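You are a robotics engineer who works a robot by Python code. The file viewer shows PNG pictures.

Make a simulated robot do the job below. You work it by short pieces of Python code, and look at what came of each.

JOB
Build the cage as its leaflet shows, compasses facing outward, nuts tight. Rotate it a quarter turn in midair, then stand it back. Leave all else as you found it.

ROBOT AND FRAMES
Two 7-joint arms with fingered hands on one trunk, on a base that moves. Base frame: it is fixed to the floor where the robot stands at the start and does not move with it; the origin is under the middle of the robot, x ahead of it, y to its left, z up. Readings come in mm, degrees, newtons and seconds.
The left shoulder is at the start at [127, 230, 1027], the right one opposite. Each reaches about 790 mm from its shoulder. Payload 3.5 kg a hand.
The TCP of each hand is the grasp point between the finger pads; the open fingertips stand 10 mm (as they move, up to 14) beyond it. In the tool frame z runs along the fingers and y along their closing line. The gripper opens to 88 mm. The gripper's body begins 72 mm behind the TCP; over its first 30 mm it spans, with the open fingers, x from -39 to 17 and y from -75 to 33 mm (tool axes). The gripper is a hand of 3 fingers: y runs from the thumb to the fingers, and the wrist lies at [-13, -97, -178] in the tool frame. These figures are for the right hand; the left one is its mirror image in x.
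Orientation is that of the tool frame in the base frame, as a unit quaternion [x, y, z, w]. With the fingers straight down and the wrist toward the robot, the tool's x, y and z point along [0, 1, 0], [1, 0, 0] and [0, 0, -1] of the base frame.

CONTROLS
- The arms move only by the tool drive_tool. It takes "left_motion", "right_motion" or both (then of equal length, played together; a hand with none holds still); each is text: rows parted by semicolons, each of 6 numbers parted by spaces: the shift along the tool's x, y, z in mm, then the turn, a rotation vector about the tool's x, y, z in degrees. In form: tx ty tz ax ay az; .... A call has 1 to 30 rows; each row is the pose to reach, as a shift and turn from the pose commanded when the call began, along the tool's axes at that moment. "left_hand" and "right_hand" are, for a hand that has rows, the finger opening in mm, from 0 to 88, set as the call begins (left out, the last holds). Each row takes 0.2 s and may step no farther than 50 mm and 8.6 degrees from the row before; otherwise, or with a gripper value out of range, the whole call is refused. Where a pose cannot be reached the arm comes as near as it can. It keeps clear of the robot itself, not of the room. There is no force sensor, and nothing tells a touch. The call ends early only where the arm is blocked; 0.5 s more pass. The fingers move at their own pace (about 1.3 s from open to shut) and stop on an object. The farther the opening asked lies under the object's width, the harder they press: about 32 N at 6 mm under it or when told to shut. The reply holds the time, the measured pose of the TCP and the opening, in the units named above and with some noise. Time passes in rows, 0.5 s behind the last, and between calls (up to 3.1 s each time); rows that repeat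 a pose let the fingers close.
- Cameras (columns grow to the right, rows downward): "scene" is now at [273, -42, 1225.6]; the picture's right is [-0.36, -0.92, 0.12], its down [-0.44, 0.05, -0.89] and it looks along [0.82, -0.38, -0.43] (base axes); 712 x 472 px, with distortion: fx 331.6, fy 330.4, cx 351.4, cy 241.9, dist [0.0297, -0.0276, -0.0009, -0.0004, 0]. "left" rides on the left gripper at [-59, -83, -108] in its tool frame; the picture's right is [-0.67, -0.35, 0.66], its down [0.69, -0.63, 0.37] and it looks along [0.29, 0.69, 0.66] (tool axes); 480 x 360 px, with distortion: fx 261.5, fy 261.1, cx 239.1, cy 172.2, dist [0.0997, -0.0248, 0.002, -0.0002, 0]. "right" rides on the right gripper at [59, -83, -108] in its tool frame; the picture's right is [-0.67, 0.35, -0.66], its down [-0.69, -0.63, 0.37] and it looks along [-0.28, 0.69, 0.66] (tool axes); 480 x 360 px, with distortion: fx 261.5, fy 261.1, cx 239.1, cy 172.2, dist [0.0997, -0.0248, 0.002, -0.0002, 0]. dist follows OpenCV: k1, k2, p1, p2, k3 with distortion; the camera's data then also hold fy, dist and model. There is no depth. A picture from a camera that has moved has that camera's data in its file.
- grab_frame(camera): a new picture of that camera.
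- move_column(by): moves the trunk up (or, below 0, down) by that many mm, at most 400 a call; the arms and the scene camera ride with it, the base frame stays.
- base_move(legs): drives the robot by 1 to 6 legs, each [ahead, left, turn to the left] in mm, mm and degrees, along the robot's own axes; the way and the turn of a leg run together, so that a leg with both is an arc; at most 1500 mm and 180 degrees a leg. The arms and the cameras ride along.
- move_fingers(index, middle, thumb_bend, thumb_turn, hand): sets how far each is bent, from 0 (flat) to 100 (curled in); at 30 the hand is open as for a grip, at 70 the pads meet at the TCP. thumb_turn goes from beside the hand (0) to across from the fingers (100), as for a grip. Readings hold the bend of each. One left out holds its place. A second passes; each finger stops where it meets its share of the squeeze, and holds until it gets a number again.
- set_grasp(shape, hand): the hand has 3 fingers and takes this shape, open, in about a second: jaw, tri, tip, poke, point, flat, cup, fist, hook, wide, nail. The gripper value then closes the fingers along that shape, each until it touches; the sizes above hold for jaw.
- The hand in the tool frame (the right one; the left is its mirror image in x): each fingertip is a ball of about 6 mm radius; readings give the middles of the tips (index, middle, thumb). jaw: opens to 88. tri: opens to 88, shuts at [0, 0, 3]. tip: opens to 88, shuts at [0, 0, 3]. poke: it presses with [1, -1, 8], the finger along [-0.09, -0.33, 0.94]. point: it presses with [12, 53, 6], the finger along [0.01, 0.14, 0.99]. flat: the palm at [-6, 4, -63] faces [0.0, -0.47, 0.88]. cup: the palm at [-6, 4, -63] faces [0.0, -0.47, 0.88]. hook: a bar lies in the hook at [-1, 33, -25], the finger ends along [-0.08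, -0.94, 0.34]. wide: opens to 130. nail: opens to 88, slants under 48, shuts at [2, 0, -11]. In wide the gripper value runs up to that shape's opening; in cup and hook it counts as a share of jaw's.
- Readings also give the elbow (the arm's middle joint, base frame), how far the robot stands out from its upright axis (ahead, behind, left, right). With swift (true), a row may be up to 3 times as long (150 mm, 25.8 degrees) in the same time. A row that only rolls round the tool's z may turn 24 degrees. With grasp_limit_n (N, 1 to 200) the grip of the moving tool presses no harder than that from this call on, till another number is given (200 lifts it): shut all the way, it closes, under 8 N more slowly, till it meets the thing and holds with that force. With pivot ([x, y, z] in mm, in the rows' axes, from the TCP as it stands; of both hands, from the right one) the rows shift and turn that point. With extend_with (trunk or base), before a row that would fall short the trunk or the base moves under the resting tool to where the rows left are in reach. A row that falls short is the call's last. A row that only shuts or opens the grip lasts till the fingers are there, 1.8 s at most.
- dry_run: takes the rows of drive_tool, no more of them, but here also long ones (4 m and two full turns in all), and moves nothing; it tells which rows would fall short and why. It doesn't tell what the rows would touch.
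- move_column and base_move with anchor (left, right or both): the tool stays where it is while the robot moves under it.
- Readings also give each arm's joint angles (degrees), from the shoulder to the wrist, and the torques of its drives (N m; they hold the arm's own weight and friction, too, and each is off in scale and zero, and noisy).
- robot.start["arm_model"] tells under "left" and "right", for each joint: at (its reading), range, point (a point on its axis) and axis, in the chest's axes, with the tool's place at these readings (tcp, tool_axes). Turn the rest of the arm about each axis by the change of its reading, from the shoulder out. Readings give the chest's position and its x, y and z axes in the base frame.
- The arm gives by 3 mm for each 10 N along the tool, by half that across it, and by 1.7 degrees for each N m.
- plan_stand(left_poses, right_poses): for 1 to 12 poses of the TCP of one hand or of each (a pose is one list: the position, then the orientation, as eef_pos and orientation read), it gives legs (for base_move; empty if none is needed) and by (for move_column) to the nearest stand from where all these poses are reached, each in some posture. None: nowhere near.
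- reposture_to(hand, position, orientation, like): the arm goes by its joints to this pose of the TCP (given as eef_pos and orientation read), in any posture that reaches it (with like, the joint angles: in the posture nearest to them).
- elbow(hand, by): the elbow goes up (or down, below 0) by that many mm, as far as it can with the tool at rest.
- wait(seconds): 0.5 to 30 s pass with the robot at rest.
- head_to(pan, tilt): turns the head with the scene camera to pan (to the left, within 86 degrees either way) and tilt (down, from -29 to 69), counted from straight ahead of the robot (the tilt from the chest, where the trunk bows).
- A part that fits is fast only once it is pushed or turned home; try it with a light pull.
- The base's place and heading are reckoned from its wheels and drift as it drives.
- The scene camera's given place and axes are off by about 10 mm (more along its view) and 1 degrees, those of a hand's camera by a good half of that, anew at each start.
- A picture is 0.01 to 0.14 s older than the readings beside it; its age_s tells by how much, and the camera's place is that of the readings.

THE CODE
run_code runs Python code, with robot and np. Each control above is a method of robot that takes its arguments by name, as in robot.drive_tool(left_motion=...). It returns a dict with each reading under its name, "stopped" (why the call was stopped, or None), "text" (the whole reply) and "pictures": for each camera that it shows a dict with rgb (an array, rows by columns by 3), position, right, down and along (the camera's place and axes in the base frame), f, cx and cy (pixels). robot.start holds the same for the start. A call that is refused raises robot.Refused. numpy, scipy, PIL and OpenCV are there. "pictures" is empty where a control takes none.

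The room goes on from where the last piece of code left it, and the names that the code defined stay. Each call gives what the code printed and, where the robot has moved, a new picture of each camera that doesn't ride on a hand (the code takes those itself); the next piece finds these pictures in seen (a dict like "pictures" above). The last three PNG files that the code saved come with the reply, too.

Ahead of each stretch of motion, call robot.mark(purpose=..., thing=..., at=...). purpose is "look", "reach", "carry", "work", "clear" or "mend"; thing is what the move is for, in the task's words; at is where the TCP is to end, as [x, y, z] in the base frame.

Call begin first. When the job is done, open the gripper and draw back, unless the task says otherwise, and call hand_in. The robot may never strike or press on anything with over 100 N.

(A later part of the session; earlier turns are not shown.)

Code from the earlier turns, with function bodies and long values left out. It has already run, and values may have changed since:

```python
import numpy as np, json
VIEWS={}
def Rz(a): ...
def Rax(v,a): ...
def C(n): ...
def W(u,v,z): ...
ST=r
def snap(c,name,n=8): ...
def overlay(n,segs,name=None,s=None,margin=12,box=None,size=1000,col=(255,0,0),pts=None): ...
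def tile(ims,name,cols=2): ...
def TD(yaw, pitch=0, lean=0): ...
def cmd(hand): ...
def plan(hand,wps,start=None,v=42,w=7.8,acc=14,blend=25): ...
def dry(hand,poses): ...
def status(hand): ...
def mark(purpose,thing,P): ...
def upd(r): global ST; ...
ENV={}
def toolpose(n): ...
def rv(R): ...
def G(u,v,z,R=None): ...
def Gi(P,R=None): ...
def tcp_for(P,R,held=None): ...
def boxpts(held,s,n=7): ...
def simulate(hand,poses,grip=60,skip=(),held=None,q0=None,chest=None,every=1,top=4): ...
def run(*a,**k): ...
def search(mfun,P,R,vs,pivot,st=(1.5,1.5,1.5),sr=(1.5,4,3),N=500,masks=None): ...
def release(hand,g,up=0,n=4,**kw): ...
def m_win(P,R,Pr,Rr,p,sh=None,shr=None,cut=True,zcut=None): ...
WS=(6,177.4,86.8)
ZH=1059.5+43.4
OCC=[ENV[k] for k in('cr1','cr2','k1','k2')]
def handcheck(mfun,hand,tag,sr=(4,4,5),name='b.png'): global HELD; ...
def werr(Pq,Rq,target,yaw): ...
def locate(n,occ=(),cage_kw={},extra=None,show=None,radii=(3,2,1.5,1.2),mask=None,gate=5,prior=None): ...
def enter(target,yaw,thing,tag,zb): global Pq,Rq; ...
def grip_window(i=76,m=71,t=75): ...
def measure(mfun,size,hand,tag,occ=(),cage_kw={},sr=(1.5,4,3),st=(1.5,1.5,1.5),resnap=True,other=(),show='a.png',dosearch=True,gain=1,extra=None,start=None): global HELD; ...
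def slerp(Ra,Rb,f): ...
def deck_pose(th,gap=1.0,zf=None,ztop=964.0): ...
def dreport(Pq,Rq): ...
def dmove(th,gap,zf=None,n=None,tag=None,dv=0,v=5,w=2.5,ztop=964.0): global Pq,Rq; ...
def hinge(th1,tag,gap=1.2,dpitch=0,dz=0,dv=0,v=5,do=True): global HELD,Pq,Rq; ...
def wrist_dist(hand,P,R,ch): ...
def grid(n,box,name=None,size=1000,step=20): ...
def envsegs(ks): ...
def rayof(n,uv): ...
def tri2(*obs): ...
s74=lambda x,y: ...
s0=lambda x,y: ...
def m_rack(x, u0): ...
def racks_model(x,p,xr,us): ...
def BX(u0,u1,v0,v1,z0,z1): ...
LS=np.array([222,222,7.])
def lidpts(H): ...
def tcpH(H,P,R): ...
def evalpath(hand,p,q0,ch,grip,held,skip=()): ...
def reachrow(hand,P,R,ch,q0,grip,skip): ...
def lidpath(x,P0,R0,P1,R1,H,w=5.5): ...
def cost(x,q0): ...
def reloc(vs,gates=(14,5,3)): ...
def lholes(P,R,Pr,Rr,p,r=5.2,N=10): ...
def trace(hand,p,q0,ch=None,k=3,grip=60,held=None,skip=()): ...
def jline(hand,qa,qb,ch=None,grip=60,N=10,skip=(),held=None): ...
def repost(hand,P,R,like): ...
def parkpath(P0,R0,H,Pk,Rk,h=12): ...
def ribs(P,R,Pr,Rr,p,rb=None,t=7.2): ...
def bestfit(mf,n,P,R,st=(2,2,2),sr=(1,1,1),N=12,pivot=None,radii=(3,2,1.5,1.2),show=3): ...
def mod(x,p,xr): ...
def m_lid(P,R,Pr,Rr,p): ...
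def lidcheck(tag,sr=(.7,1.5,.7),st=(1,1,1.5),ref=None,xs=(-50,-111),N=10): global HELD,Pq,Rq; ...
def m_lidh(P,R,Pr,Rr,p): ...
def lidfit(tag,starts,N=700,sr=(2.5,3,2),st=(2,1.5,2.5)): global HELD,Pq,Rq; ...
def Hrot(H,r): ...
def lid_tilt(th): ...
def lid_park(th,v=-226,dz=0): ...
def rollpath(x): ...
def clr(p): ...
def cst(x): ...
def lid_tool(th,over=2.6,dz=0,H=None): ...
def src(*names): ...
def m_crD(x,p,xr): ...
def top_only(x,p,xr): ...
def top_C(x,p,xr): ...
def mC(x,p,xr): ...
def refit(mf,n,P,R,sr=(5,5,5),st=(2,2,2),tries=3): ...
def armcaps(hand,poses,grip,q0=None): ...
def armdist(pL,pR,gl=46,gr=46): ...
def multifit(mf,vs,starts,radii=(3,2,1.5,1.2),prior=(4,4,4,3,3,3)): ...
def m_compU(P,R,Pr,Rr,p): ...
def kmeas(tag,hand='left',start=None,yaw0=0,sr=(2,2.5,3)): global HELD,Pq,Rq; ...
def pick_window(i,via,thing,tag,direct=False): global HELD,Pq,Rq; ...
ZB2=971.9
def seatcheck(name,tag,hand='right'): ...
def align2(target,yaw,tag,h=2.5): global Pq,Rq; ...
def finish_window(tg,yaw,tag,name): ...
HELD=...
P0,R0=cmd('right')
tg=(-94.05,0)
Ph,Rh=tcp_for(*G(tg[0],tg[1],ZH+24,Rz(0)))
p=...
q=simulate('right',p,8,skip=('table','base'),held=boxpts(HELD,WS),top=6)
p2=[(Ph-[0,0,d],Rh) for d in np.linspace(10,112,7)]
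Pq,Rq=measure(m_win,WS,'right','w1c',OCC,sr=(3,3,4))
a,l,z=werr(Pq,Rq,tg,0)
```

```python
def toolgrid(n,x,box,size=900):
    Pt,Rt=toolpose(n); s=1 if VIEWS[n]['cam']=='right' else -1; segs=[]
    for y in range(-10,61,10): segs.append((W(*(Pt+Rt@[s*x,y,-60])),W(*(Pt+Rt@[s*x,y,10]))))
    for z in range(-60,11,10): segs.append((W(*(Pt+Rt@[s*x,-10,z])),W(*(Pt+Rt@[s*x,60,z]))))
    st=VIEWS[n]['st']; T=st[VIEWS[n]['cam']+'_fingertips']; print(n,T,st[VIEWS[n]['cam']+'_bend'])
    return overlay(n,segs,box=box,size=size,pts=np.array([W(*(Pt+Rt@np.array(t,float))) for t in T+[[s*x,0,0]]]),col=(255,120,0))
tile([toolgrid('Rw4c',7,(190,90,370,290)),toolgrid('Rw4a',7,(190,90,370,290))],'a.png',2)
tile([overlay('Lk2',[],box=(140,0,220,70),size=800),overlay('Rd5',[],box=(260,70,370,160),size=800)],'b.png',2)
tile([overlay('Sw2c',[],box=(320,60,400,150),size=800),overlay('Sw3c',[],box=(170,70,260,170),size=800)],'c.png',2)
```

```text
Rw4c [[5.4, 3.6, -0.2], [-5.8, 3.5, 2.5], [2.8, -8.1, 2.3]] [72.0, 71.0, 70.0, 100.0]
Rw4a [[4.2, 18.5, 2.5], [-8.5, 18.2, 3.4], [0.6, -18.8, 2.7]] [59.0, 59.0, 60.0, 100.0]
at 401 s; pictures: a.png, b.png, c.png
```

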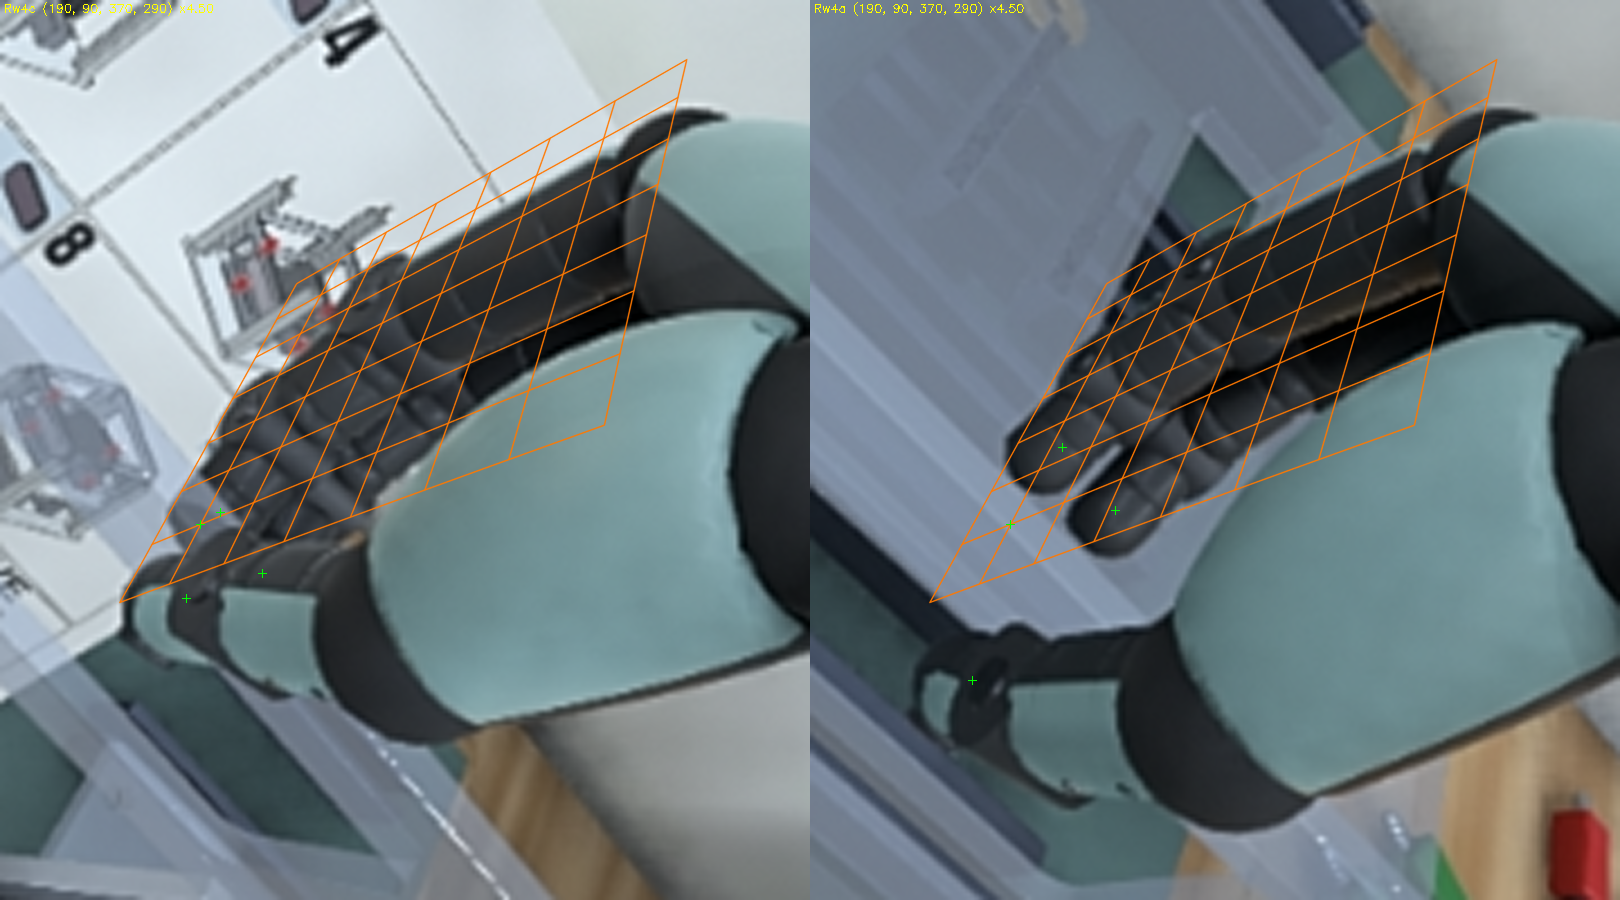

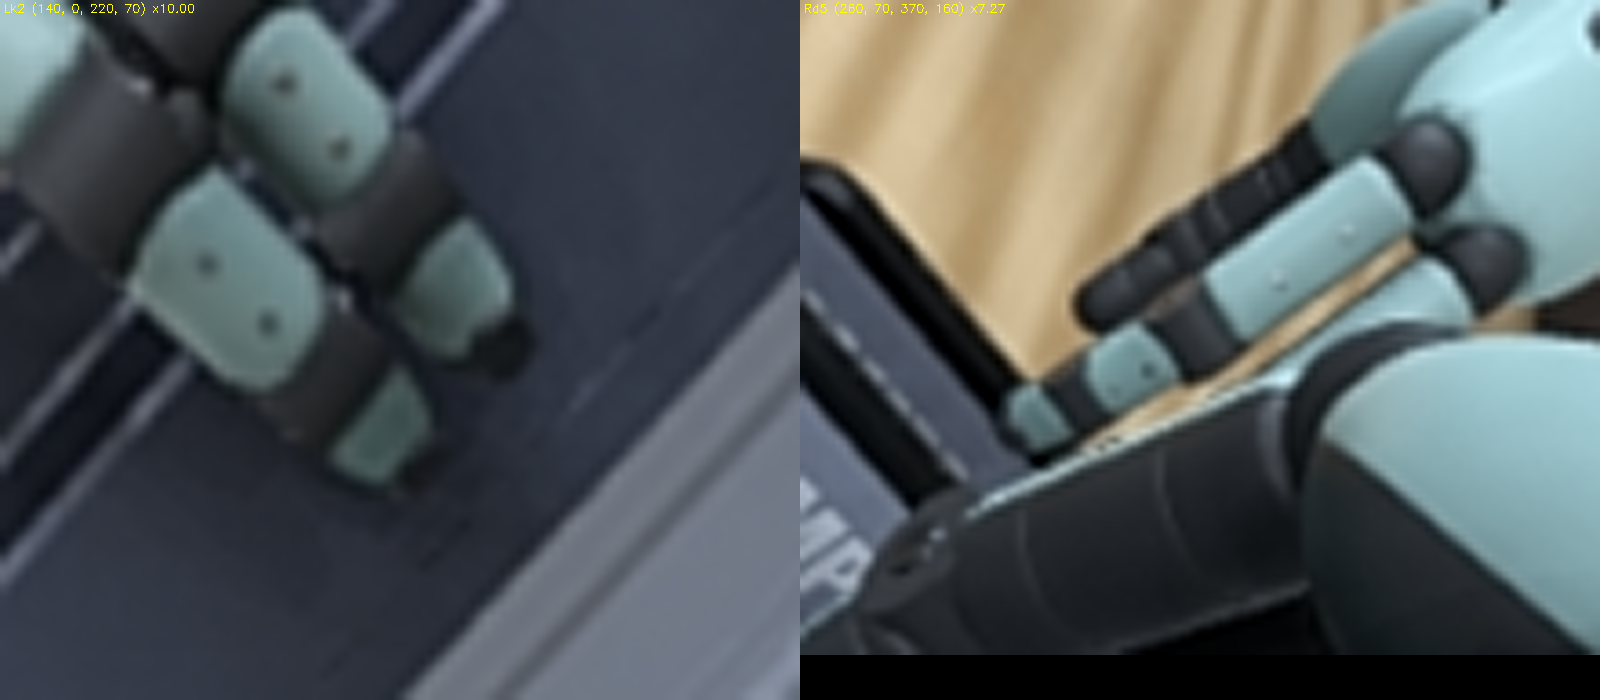

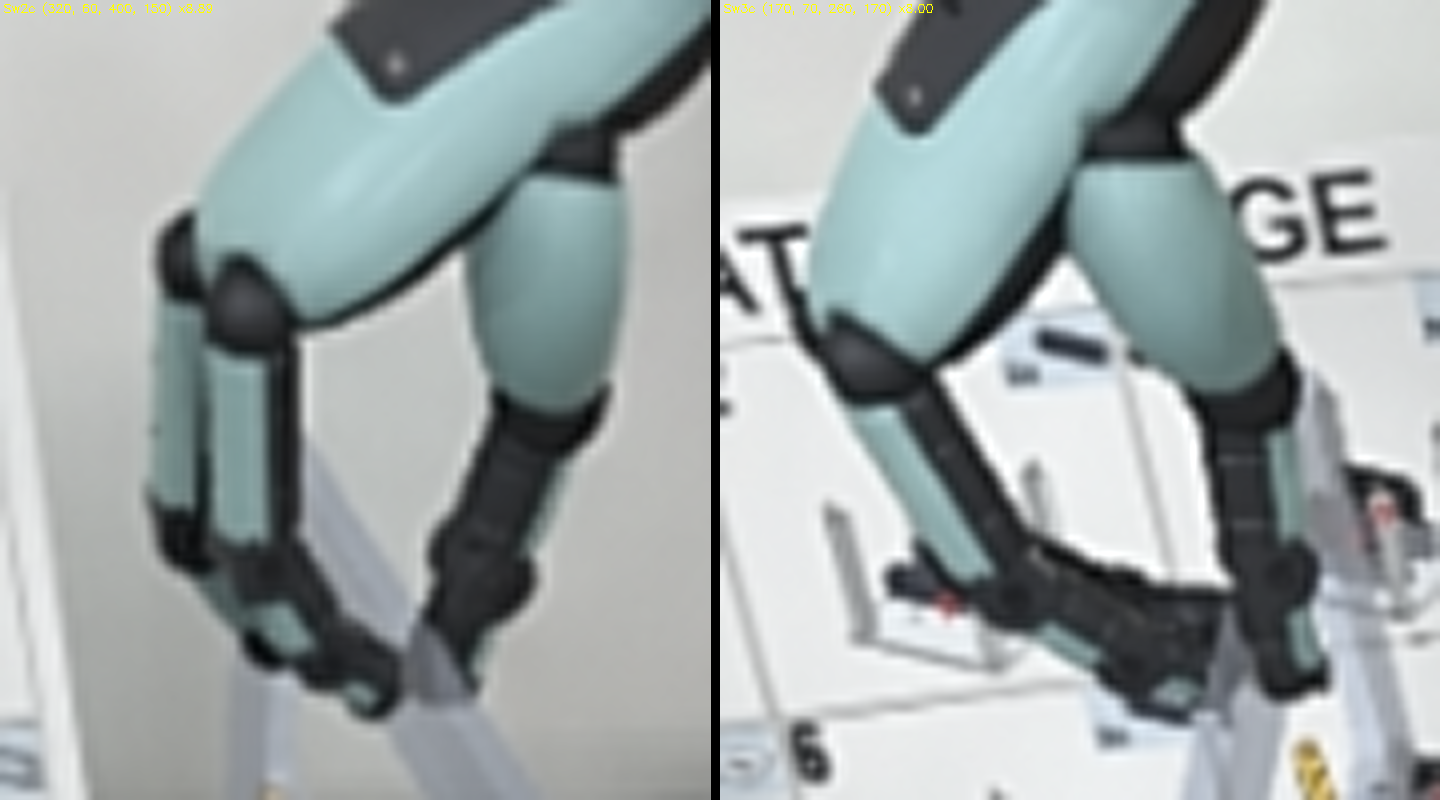

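```python
mark('clear','window',cmd('right')[0]); release('right',22,up=1.5,n=3)
P0,R0=cmd('right'); RL=TD(1.5,0,-17); hov=np.array([121,-244.5,950.])
p=plan('right',[(P0+[0,0,45],R0,20),(np.array([-40,-130,1125.]),TD(1,0,-8)),(np.array([70,-238,1040.]),RL),(hov,RL)],blend=40)
k=4; simulate('right',p[:k],22,skip=('table',)); simulate('right',p,88,skip=('table','wF2','k3','k4'),top=5); assert dry('right',p)
mark('reach','lid',hov); run(right=p,rg=22)
upd(robot.move_fingers(index=18,middle=18,thumb_bend=66,hand='right')); print(ST['right_fingertips'],ST['right_bend'])
snap('right','Rl1'); snap('scene','Sl1'); snap('left','Ll1'); locate('Sl1',OCC)
Pq,Rq=multifit(m_lidh,['Rl1','Sl1'],[(np.array([72.4,-243.5,905.8]),Rz(181.5)),(np.array([70,-243.5,905.8]),Rz(181.5))],prior=(4,4,1.5,.7,.7,3)); print(Pq,rv(Rq@Rz(180)))
tile([overlay('Rl1',m_lidh(Pq,Rq,Pq,Rq,C('Rl1')),size=900,box=(0,0,480,360)),overlay('Sl1',m_lidh(Pq,Rq,Pq,Rq,C('Sl1')),size=675,margin=25)],'b.png',2)
```

```text
t=402.4 right at [ -96.38    1.09 1052.3 ] meas-cmd [-2.56 -0.51 -0.02] [ 0.05  0.37 -0.04] grip 20.4 q [  86.   42.  -71.  112.  104. -121.  133.] elbow [-205. -268. 1246.]
sim 4 rows, ik err 0.0 q [  86.   50.  -64.  116.  104. -120.  125.] elbow [-222. -301. 1261.] [(5, 'mid1', 'wF2', 0), (15, 'idx1', 'wF2', 1), (17, 'mid1', 'k3', 0), (21, 'idx1', 'k4', 0)]
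sim 15 rows, ik err 0.0 q [ 50.  52. -46.  75.  49. -46.  53.] elbow [-291. -361. 1122.] [(15, 'thumb1', 'lid', 14), (23, 'thumb1', 'studFR', 5), (38, 'mid1', 'cr3', 0), (41, 'thumb1', 'racks', 14), (42, 'idx1', 'cr4', 0)]
dry right 15 every row is in reach
t=406.4 right at [ 120.81 -244.14  950.  ] meas-cmd [-0.19  0.36 -0.  ] [-0.02  0.28  0.17] grip 22.8 q [ 51.  52. -47.  76.  49. -46.  54.] elbow [-292. -367. 1126.]
[[6.1, 59.5, -3.1], [-9.2, 66.8, -1.1], [0.0, -11.6, 2.4]] [20.0, 18.0, 66.0, 100.0]
locate Sl1 [ 0.23  0.15 -0.19 -0.02  0.02 -0.02] map pts 282 {'Sl1': (1019, 0.19)}
   [  71.2 -246.3  904.3] [   0.2    0.1 -178.6] {'Rl1': (325, 0.08), 'Sl1': (280, 0.22)}
   [  71.2 -246.3  904.3] [   0.2    0.1 -178.6] {'Rl1': (325, 0.08), 'Sl1': (280, 0.22)}
[  72.12 -243.79  905.56] [ 0.06 -0.1   1.55]
at 408 s; pictures: scene, b.png
```

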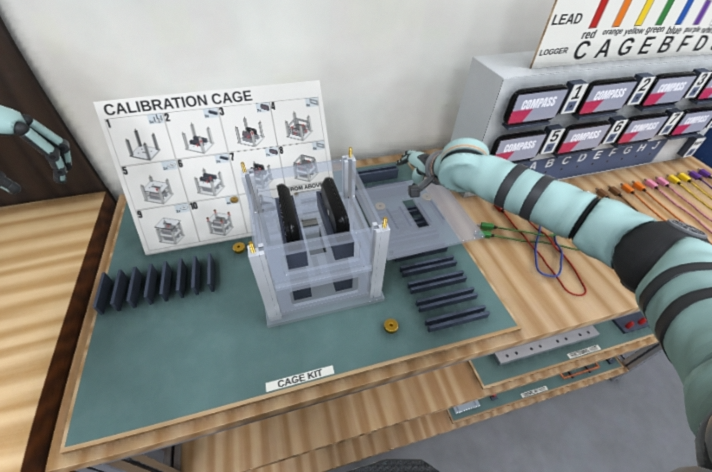

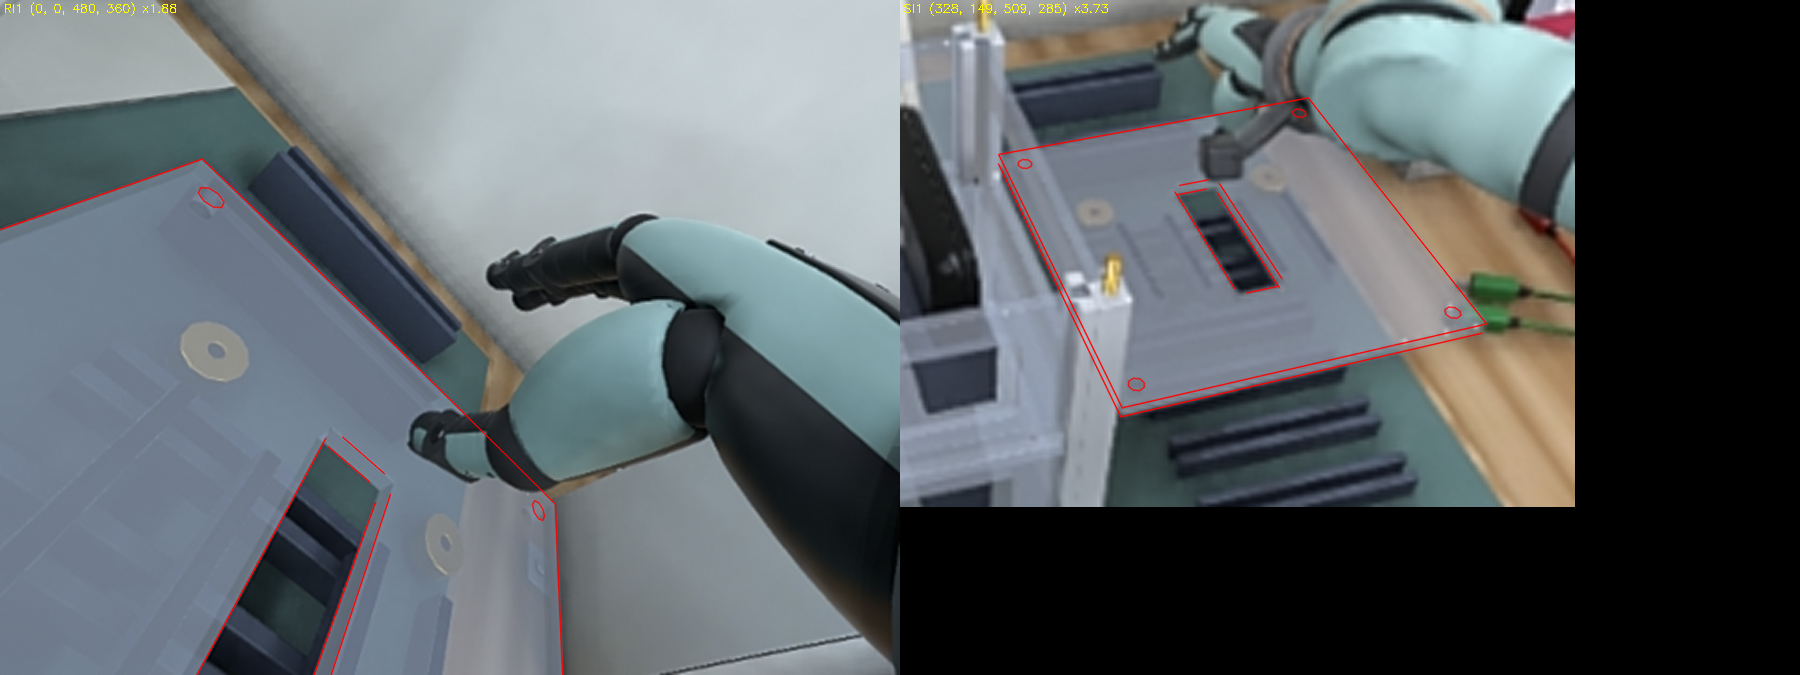

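```python
LP,LR=Pq.copy(),Rz(1.55); e=toolpose('Rl1')[0]-cmd('right')[0]; print(e)
tt=np.array([0,-11.6,2.4])
def at_thumb(s,z): X=LP+LR@[s,-2,0]; X[2]=z; return X-RL@tt-e
pts_=[(41,925),(42,906),(52,905.8),(62,905.6),(62.3,897),(70.5,877.8)]
for s,z in pts_:
    P=at_thumb(s,z)+e; print(s,z,[np.round(P+RL@np.array(t),1) for t in ST['right_fingertips']])
p=plan('right',[(at_thumb(41,925),RL,14),(at_thumb(42,906),RL,8,2),(at_thumb(62,905.6),RL,5,2)],blend=5)
simulate('right',p,24,skip=('lid',)); assert dry('right',p); print(len(p))
mark('reach','lid',at_thumb(70.5,877.8)); run(right=p,grasp_limit_n=22); print(ST['right_fingertips'],ST['right_bend'])
snap('right','Rl2'); snap('scene','Sl2'); locate('Sl2',OCC)
Pq,Rq=multifit(m_lidh,['Rl2','Sl2'],[(LP+LR@[d,0,0],Rz(181.5)) for d in(14,16,18,20)],prior=(4,4,1.5,.7,.7,3)); print(Pq,rv(Rq@Rz(180)))
tile([overlay('Rl2',m_lidh(Pq,Rq,Pq,Rq,C('Rl2')),size=900,box=(0,0,480,360)),overlay('Sl2',m_lidh(Pq,Rq,Pq,Rq,C('Sl2')),size=675,margin=25)],'b.png',2)
```

```text
[0.99 1.3  1.3 ]
41 925 [array([ 179.4, -236.8,  951. ]), array([ 187.3, -251.9,  951.3]), array([ 113.2, -244.7,  925. ])]
42 906 [array([ 180.4, -236.8,  932. ]), array([ 188.3, -251.9,  932.3]), array([ 114.2, -244.7,  906. ])]
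52 905.8 [array([ 190.4, -236.6,  931.8]), array([ 198.3, -251.6,  932.1]), array([ 124.2, -244.4,  905.8])]
62 905.6 [array([ 200.3, -236.3,  931.6]), array([ 208.3, -251.4,  931.9]), array([ 134.1, -244.1,  905.6])]
62.3 897 [array([ 200.6, -236.3,  923. ]), array([ 208.6, -251.4,  923.3]), array([ 134.4, -244.1,  897. ])]
70.5 877.8 [array([ 208.8, -236.1,  903.8]), array([ 216.8, -251.1,  904.1]), array([ 142.6, -243.9,  877.8])]
sim 9 rows, ik err 0.0 q [ 53.  46. -50.  61.  47. -36.  47.] elbow [-273. -333. 1112.] [(10, 'thumb1', 'racks', 4), (18, 'mid1', 'rackD', 8), (26, 'thumb1', 'table', 4), (67, 'cam', 'deck', 4)]
dry right 9 every row is in reach
9
t=410.0 right at [ 142.56 -243.3   909.7 ] meas-cmd [-0.98  1.85 -0.29] [-0.04 -0.2   0.17] grip 57.9 q [ 52.  46. -49.  63.  46. -37.  48.] elbow [-275. -335. 1110.]
[[7.2, 62.4, -4.1], [-9.2, 66.8, -1.1], [5.2, -11.3, 1.7]] [19.0, 18.0, 66.0, 97.0]
locate Sl2 [ 0.24  0.1  -0.13 -0.02  0.02 -0.01] map pts 287 {'Sl2': (1028, 0.2)}
   [  92.4 -246.2  904.4] [  -1.7    0.5 -176.7] {'Rl2': (184, 0.33), 'Sl2': (195, 0.31)}
   [  86.4 -246.7  904. ] [   0.5    0.8 -177. ] {'Rl2': (169, 0.28), 'Sl2': (186, 0.34)}
   [  91.9 -246.1  904.5] [  -1.8    0.6 -177.3] {'Rl2': (172, 0.33), 'Sl2': (185, 0.32)}
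[  93.26 -243.6   905.66] [0.32 1.08 3.41]
at 410 s; pictures: scene, b.png
```

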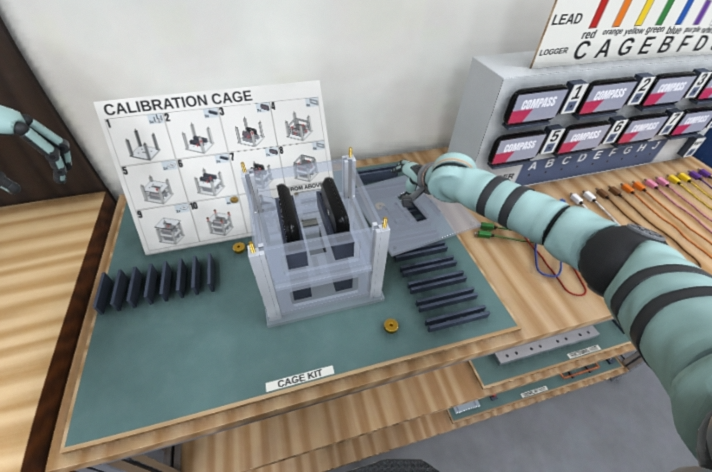

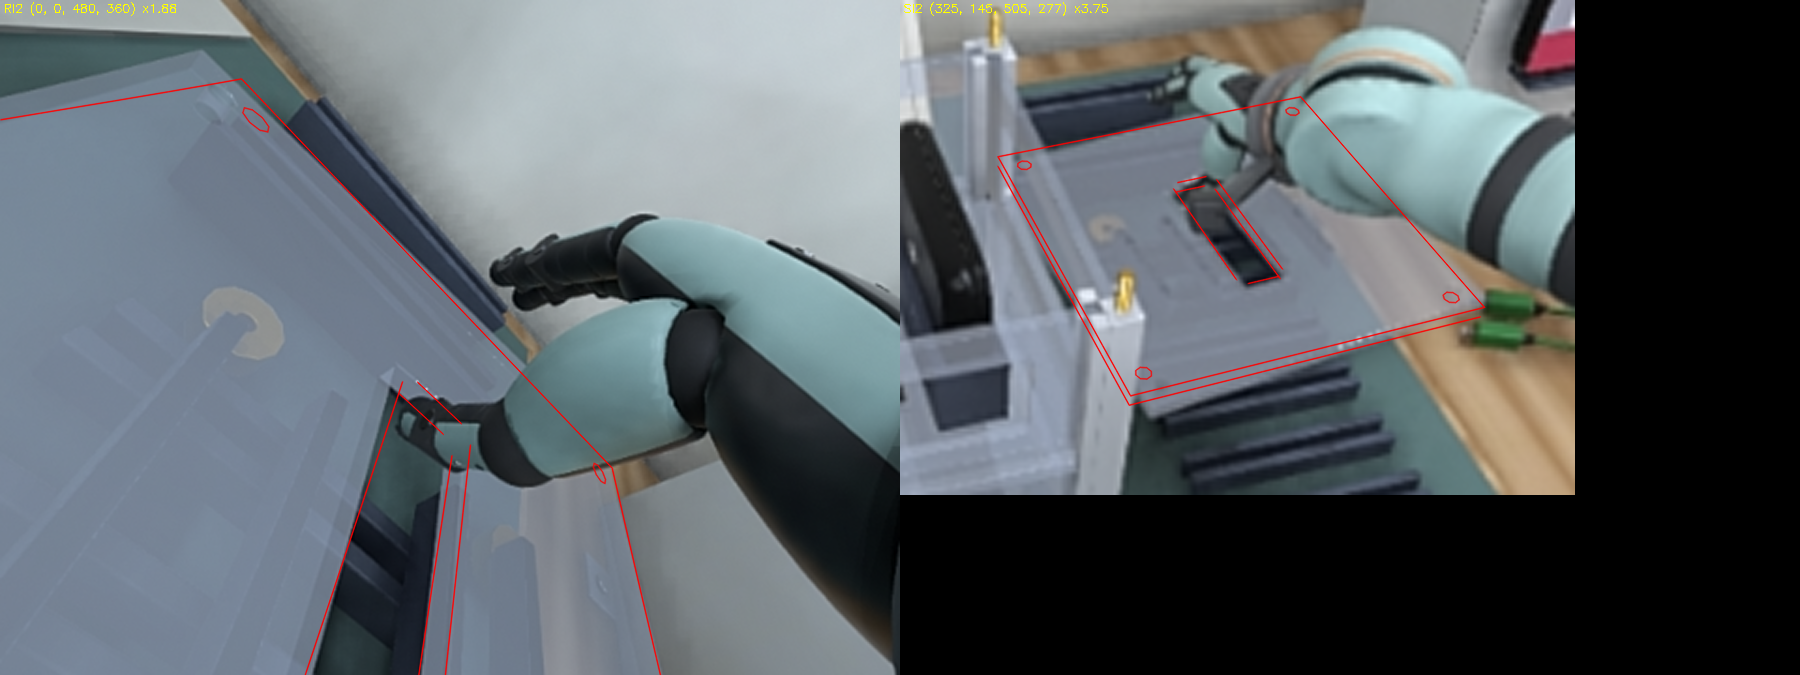

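```python
vs=['Rl2','Sl2']; c0=(np.array([88,-245,905.6]),Rz(187))
st=[search(m_lidh,*c0,vs,c0[0],st=(4,4,.7),sr=(.5,.5,3),N=1500) for _ in range(3)]
Pq,Rq=multifit(m_lidh,vs,st,prior=(4,4,1.5,.7,.7,3)); print(Pq,rv(Rq@Rz(180)))
Pt,Rt=toolpose('Rl2'); print([np.round(Rz(180)@Rq.T@(Pt+Rt@np.array(t)-Pq),1) for t in ST['right_fingertips']])
tile([overlay('Rl2',m_lidh(Pq,Rq,Pq,Rq,C('Rl2')),size=900,box=(0,0,480,360)),overlay('Sl2',m_lidh(Pq,Rq,Pq,Rq,C('Sl2')),size=675,margin=25)],'b.png',2)
```

```text
search [ 2.12  2.07  0.66  0.31 -0.14  0.75] 0.757
search [ 2.95  2.37  0.58  0.27 -0.31  0.73] 0.76
search [ 2.11  2.24  0.68  0.19 -0.45  0.53] 0.762
   [  90.4 -245.4  905. ] [   0.4    0.2 -172.1] {'Rl2': (339, 0.07), 'Sl2': (223, 0.32)}
   [  90.4 -245.4  905. ] [   0.4    0.2 -172.1] {'Rl2': (339, 0.07), 'Sl2': (222, 0.32)}
   [  90.4 -245.4  905. ] [   0.4    0.2 -172.1] {'Rl2': (338, 0.07), 'Sl2': (222, 0.32)}
[  91.32 -242.84  906.23] [ 0.11 -0.25  8.02]
[array([111.1,  -7.2,  27.9]), array([114.3, -24.1,  26.3]), array([42.4, -1.5,  1. ])]
at 410 s; pictures: b.png
```

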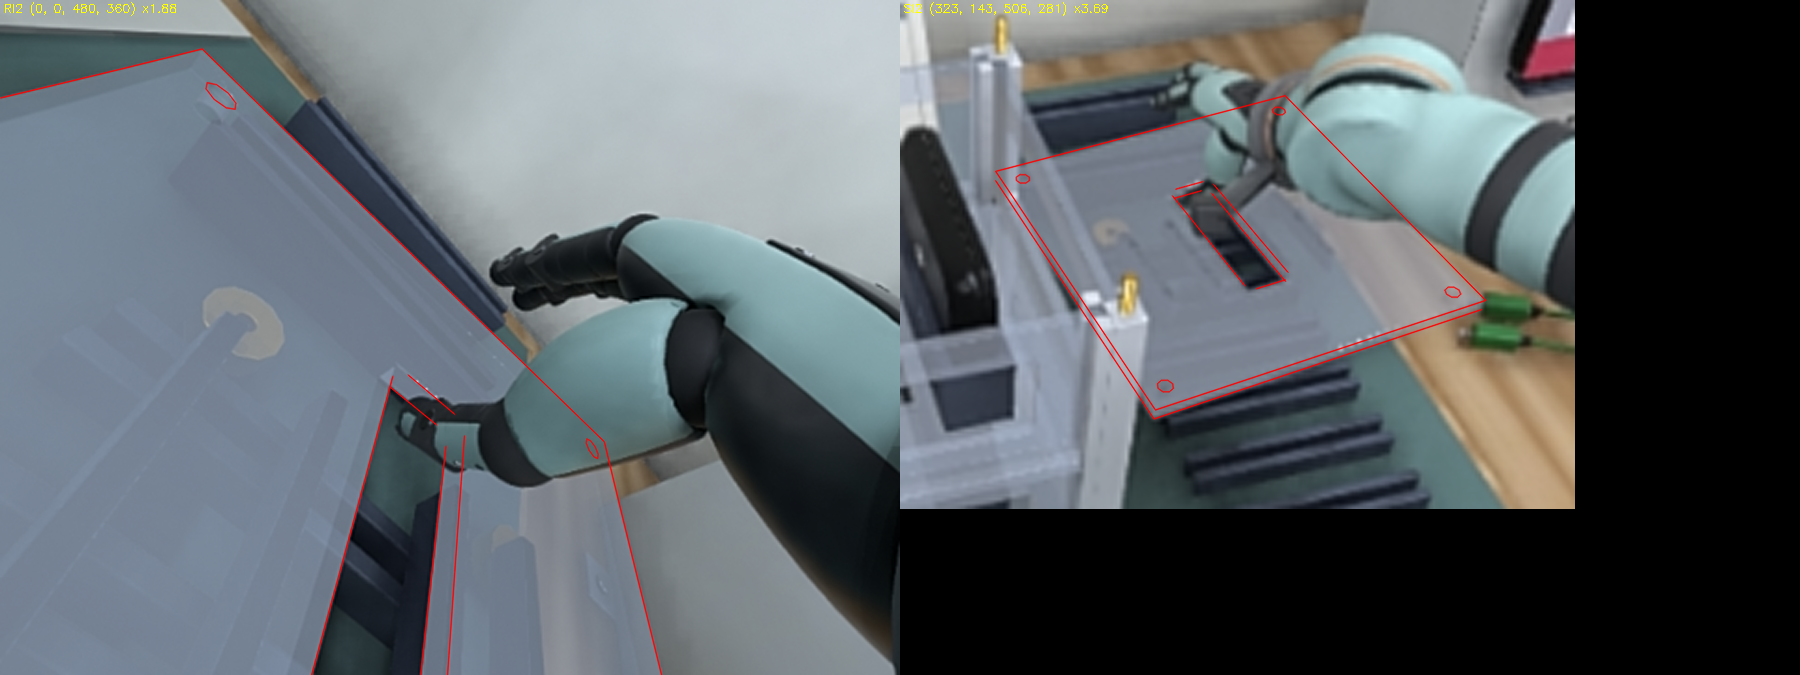

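```python
LP,LR=Pq.copy(),Rz(8.0); e=toolpose('Rl2')[0]-cmd('right')[0]; print(e); e=np.array([0.,1.5,1.])
RL=TD(8,0,-17); tt=np.array([2,-11.5,2.2])
pts_=[(42.5,904),(43.2,897.5),(52.5,878.6)]
for s,z in pts_:
    P=at_thumb(s,z)+e; print(s,z,[np.round(LR.T@(P+RL@np.array(t)-LP),1) for t in ST['right_fingertips']])
p=plan('right',[(at_thumb(42.5,903),RL,8,2),(at_thumb(43.2,897.5),RL,6),(at_thumb(52.5,878.6),RL,6)],v=8,w=2.5,blend=4)
assert dry('right',p); print(len(p))
run(right=p); print(ST['right_fingertips'],ST['right_bend'])
def lidmeas(tag,start=None,st=(2,2,1.5),sr=(1.5,1.5,1.5),extra=(),prior=(4,4,4,3,3,3),tries=3):
    global Pq,Rq,HELD
    n='R'+tag; s='S'+tag; snap('right',n); snap('scene',s); vs=[n,s]
    for o in extra: snap(o,o[0].upper()+tag); vs.append(o[0].upper()+tag)
    Pt,Rt=toolpose(n); c0=(Pt+Rt@HELD[0],Rt@HELD[1]) if start is None else start
    locate(s,OCC+[(c0[0],c0[1],LS+[20,20,40])],{})
    stt=[c0]+[search(m_lidh,*c0,vs,c0[0],st=st,sr=sr,N=1000) for _ in range(tries)]
    Pq,Rq=multifit(m_lidh,vs,stt,prior=prior); HELD=(Rt.T@(Pq-Pt),Rt.T@Rq); print('lid',Gi(Pq),rv(Gi(Pq,Rq)[1]@Rz(180)),'in hand',HELD[0],rv(HELD[1]@(TD(0,0,-17).T@Rz(180)).T))
    print('tips in lid',[np.round(Rz(180)@Rq.T@(Pt+Rt@np.array(t)-Pq),1) for t in ST['right_fingertips']])
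    tile([overlay(v,m_lidh(Pq,Rq,Pq,Rq,C(v)),size=800 if v!=s else 675,box=(0,0,480,360) if v==n else None,margin=25) for v in vs],'b.png',len(vs))
lidmeas('l3',start=(LP,Rz(188)))
```

```text
[0.44 1.81 2.38]
42.5 904 [array([111.3,   3.2,  25.4]), array([116.4, -13.2,  23.8]), array([42.5,  1.2, -1.7])]
43.2 897.5 [array([112. ,   3.2,  18.9]), array([117.1, -13.2,  17.3]), array([43.2,  1.2, -8.2])]
52.5 878.6 [array([121.3,   3.2,  -0. ]), array([126.4, -13.2,  -1.6]), array([ 52.5,   1.2, -27.1])]
dry right 8 every row is in reach
8
t=412.3 right at [ 153.73 -238.28  882.9 ] meas-cmd [-0.39  1.27 -0.17] [-0.07  0.11 -0.  ] grip 66.0 q [ 56.  43. -56.  51.  61. -25.  26.] elbow [-261. -317. 1112.]
[[7.2, 69.3, -8.3], [-9.2, 66.8, -1.1], [0.7, -10.6, 2.3]] [12.0, 18.0, 66.0, 100.0]
locate Sl3 [ 0.23  0.11 -0.13 -0.02  0.02 -0.01] map pts 286 {'Sl3': (860, 0.2)}
search [-0.84  1.02 -0.57  0.36 -0.44  0.23] 0.719
search [ 0.25  0.68 -0.83  0.24 -0.28  0.14] 0.719
search [-0.71  1.01 -0.36  0.26 -0.09  0.07] 0.721
   [  91.9 -245.1  903.6] [   0.6    0.1 -171.8] {'Rl3': (277, 0.07), 'Sl3': (214, 0.34)}
   [  92.  -245.1  903.6] [   0.6    0.1 -171.8] {'Rl3': (277, 0.07), 'Sl3': (215, 0.35)}
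   [  91.9 -245.1  903.6] [   0.6    0.1 -171.8] {'Rl3': (277, 0.07), 'Sl3': (215, 0.35)}
lid [  91.95 -245.1   903.57] [ 0.04 -0.39  8.18] in hand [  3.92 -53.9  -38.49] [-0.54  0.05 -0.34]
tips in lid [array([126.7,   2.5,   6. ]), array([126.3, -13.9,  -1.7]), array([ 53.1,  -3.5, -26.8])]
at 412 s; pictures: scene, b.png
```

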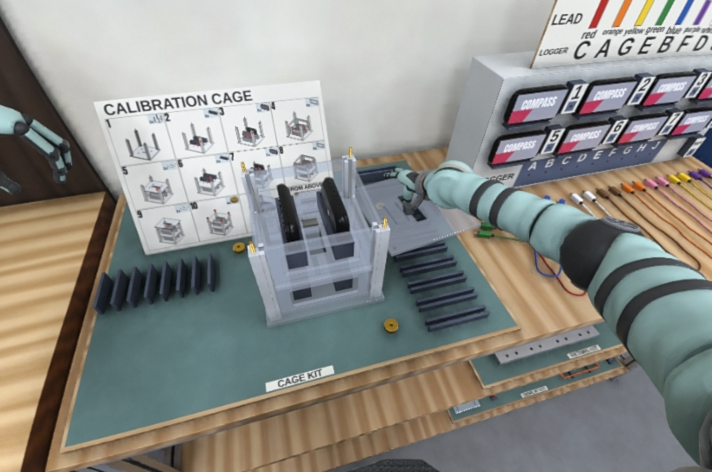

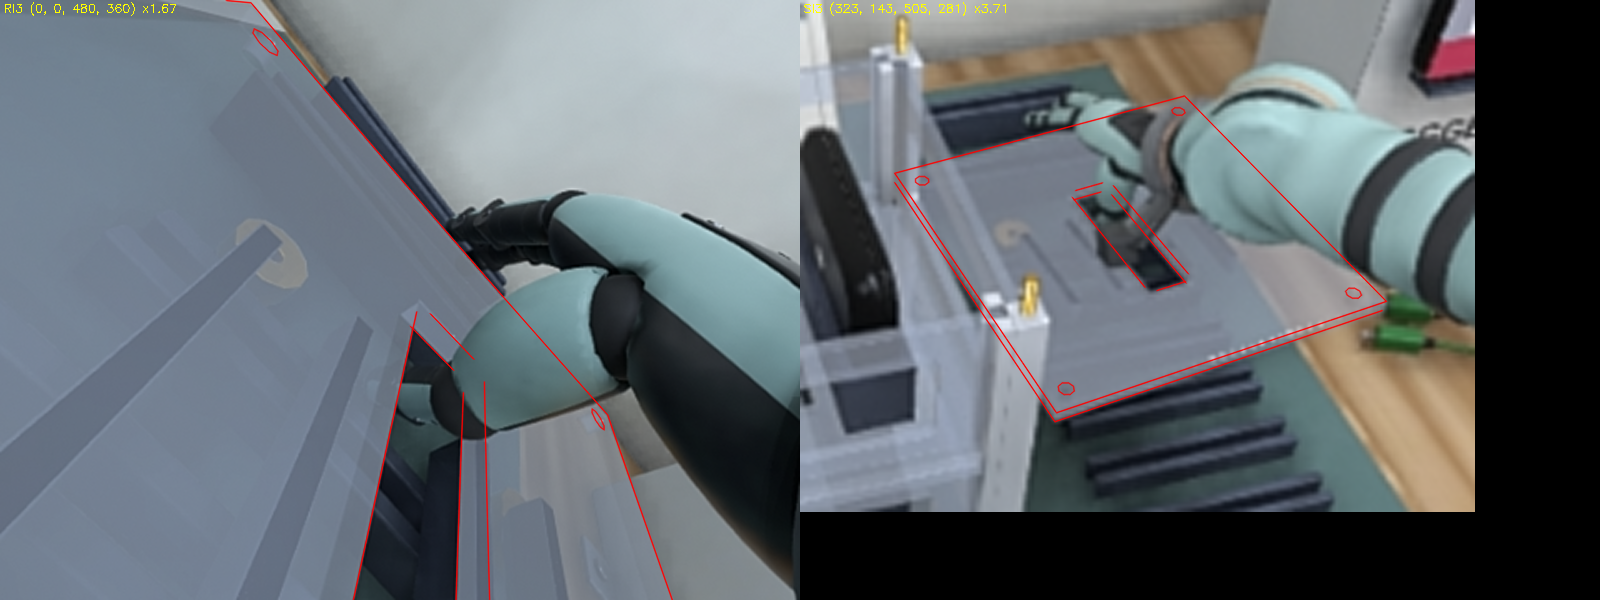

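```python
upd(robot.move_fingers(index=33,middle=33,thumb_bend=76,hand='right')); print(ST['right_fingertips'],ST['right_bend']); status('right')
lidmeas('l4')
```

```text
[[5.5, 56.5, -1.2], [-9.1, 49.6, 2.7], [3.6, -1.8, 1.0]] [23.0, 31.0, 74.0, 100.0]
t=413.6 right at [ 155.34 -238.27  883.5 ] meas-cmd [1.22 1.28 0.43] [ 0.16 -0.14  0.12] grip 44.5 q [ 56.  43. -56.  51.  61. -25.  26.] elbow [-261. -317. 1112.]
locate Sl4 [ 0.26  0.08 -0.15 -0.02  0.02 -0.01] map pts 300 {'Sl4': (853, 0.22)}
search [ 0.38  0.79  1.26  1.91 -0.35 -0.24] 0.701
search [-1.55 -0.59  0.09 -0.02  1.95  0.31] 0.724
search [ 0.78 -0.73  0.15  1.99 -0.86 -0.17] 0.7
   [  89.3 -244.8  904.4] [  -3.     0.3 -172.4] {'Rl4': (312, 0.08), 'Sl4': (211, 0.32)}
   [  90.  -245.1  904. ] [   2.     0.5 -169.7] {'Rl4': (177, 0.17), 'Sl4': (216, 0.5)}
   [  93.3 -243.7  905.1] [   1.6    2.9 -171. ] {'Rl4': (201, 0.32), 'Sl4': (189, 0.31)}
lid [  89.27 -244.84  904.41] [0.18 2.02 7.57] in hand [  4.54 -55.74 -40.12] [2.22 0.05 0.33]
tips in lid [array([118.8,   1.6,   0.2]), array([113.6, -13.1,  -5.7]), array([ 64.5,  -0.7, -21.1])]
at 414 s; pictures: scene, b.png
```

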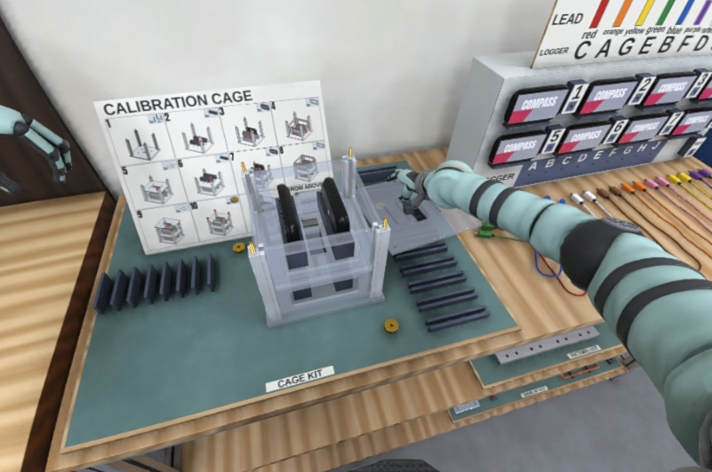

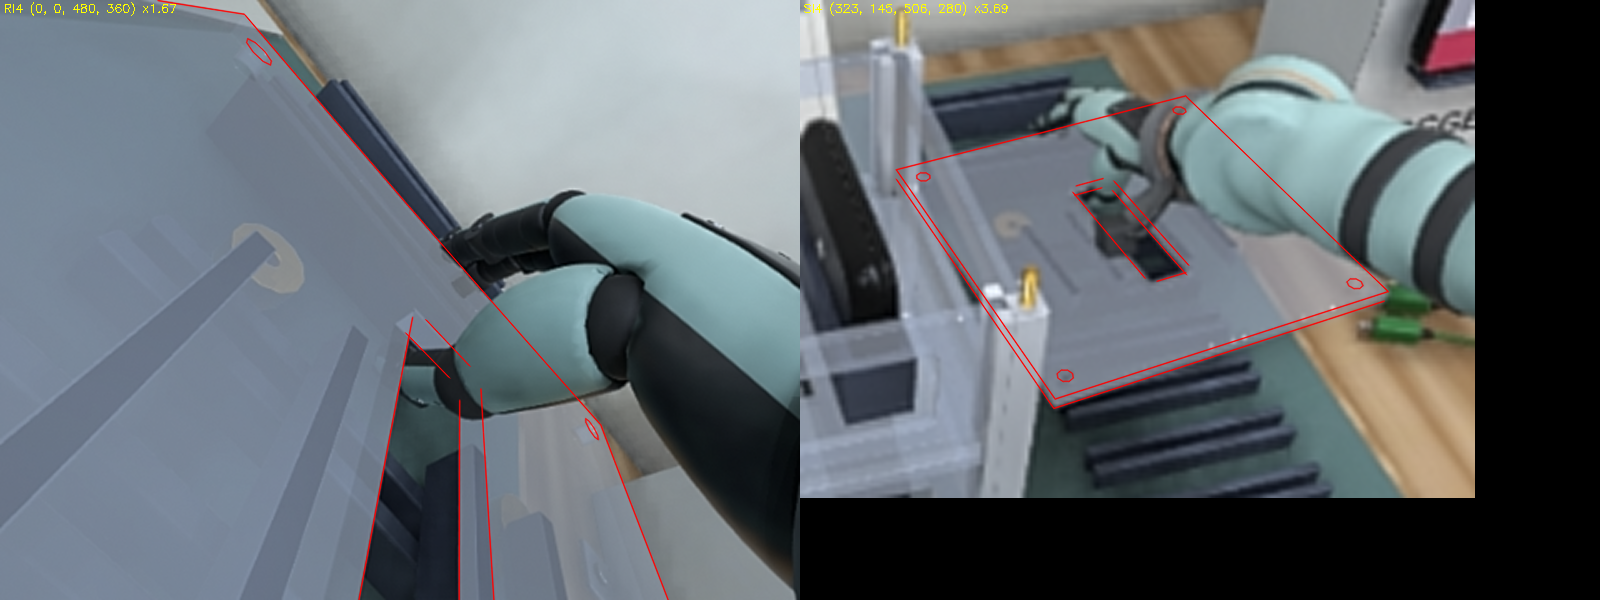

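```python
ENV.pop('lid',None); P0,R0=cmd('right'); mark('carry','lid',P0+[0,0,22])
run(right=[(P0+[0,0,d],R0) for d in(3,8,15,22)]); print(ST['right_fingertips'],ST['right_bend'])
lidmeas('l5',sr=(3,3,2))
```

```text
t=415.4 right at [ 153.28 -238.73  906.3 ] meas-cmd [-0.85  0.82  1.23] [0.16 0.02 0.12] grip 46.2 q [ 56.  46. -55.  56.  61. -29.  30.] elbow [-264. -328. 1121.]
[[6.2, 55.2, -0.7], [-9.2, 45.9, 4.8], [1.6, -5.6, 2.1]] [25.0, 33.0, 71.0, 100.0]
locate Sl5 [ 0.2   0.13 -0.24 -0.02  0.02 -0.02] map pts 278 {'Sl5': (874, 0.2)}
search [-1.42  2.02 -0.5  -9.3  -4.14 -1.68] 0.549
search [-1.64  2.62 -1.76 -6.09 -3.25 -0.95] 0.543
search [-1.24  2.61 -2.66 -5.64 -3.23 -0.09] 0.598
   [  87.8 -243.6  923.5] [   0.8   -8.5 -172.2] {'Rl5': (233, 0.19), 'Sl5': (203, 0.3)}
   [  85.4 -243.4  926.6] [   1.1  -13.8 -174.4] {'Rl5': (212, 0.17), 'Sl5': (209, 0.31)}
   [  88.4 -243.6  923.4] [   1.3   -8.7 -172. ] {'Rl5': (238, 0.2), 'Sl5': (199, 0.3)}
lid [  87.82 -243.57  923.46] [-5.61 -0.52  7.63] in hand [  6.92 -56.66 -37.16] [-0.19 -5.89 -1.46]
tips in lid [array([117.6,   0.2,  -2.6]), array([110.4, -14.3, -12.1]), array([ 60.3,  -2.6, -23.2])]
at 415 s; pictures: scene, b.png
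```

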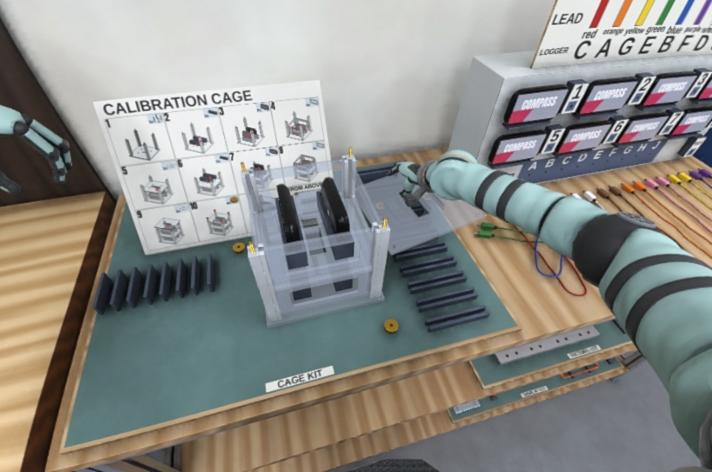

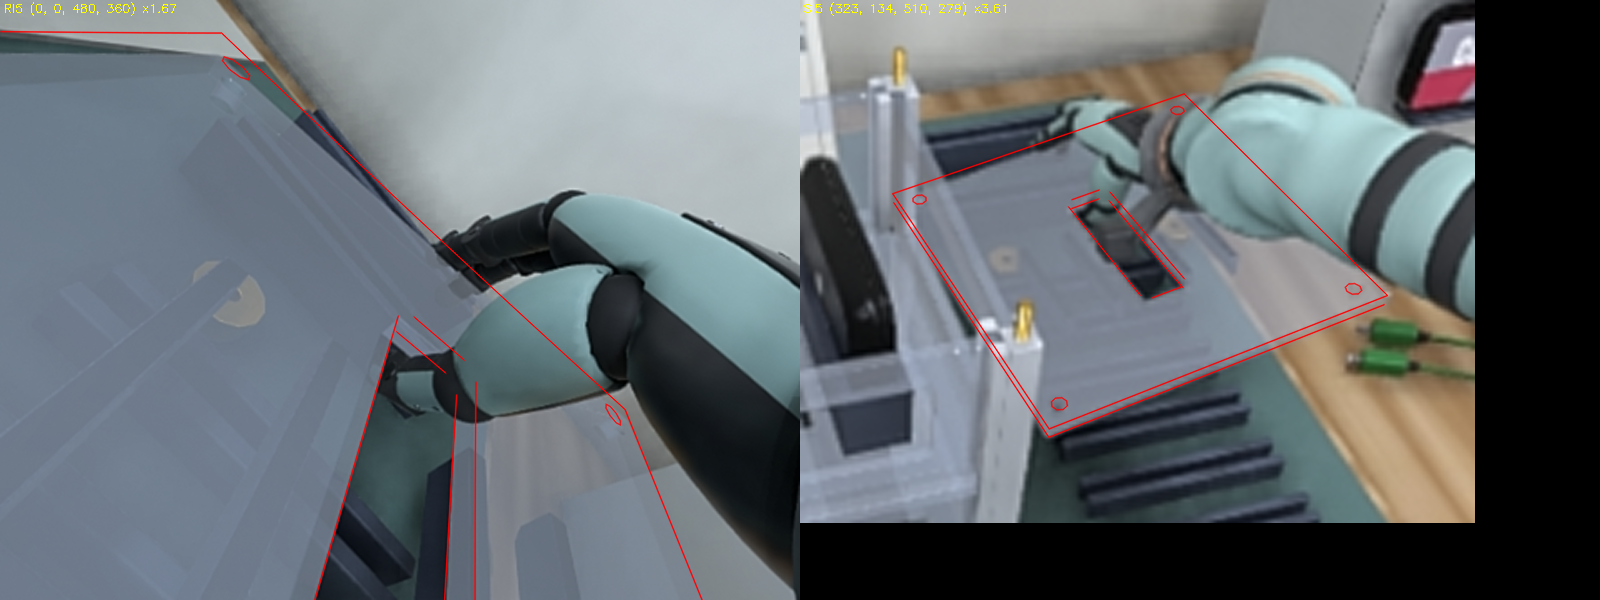

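```python
def lidrefit(tag,c0,st=(3,3,3),sr=(3,3,2),tries=5,vs=None):
    global Pq,Rq,HELD
    n='R'+tag; s='S'+tag; vs=[n,s] if vs is None else vs; Pt,Rt=toolpose(n)
    stt=[search(m_lidh,*c0,vs,c0[0],st=st,sr=sr,N=1500) for _ in range(tries)]
    Pq,Rq=multifit(m_lidh,vs,stt); HELD=(Rt.T@(Pq-Pt),Rt.T@Rq); print('lid',Gi(Pq),rv(Gi(Pq,Rq)[1]@Rz(180)),'in hand',HELD[0],rv(HELD[1]@(TD(0,0,-17).T@Rz(180)).T))
    print('tips in lid',[np.round(Rz(180)@Rq.T@(Pt+Rt@np.array(t)-Pq),1) for t in VIEWS[n]['st']['right_fingertips']])
    tile([overlay(v,m_lidh(Pq,Rq,Pq,Rq,C(v)),size=800 if v!=s else 675,box=(0,0,480,360) if v==n else None,margin=25) for v in vs],'b.png',len(vs))
lidrefit('l5',(np.array([86,-241,925.]),Rax([1,0,0],-9)@Rz(187)))
```

```text
search [-0.69  2.41  1.57 -0.77 -2.94 -2.54] 0.646
search [-1.71  3.31  2.15 -2.03 -1.79 -0.93] 0.632
search [ 0.22 -0.87 -1.06  2.19 -1.16 -1.14] 0.641
search [ 0.48  2.11  0.74 -0.67 -3.3  -2.11] 0.643
search [ 0.3   2.94  1.4  -0.92 -2.92 -2.64] 0.639
   [  85.4 -244.1  923.1] [  -0.5  -10.8 -173.7] {'Rl5': (280, 0.21), 'Sl5': (242, 0.54)}
   [  87.1 -241.3  924.6] [   2.  -14. -175.] {'Rl5': (240, 0.22), 'Sl5': (205, 0.43)}
   [  87.1 -241.3  924.5] [   1.9  -13.9 -175. ] {'Rl5': (237, 0.21), 'Sl5': (206, 0.46)}
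lid [  85.39 -244.05  923.05] [-7.12  0.33  6.  ] in hand [  6.78 -59.14 -37.49] [ 0.76 -7.75 -0.33]
tips in lid [array([120.1,   3.6,   0. ]), array([113.4, -10.8, -10. ]), array([ 63.2,  -0.1, -21.7])]
at 415 s; pictures: b.png
```

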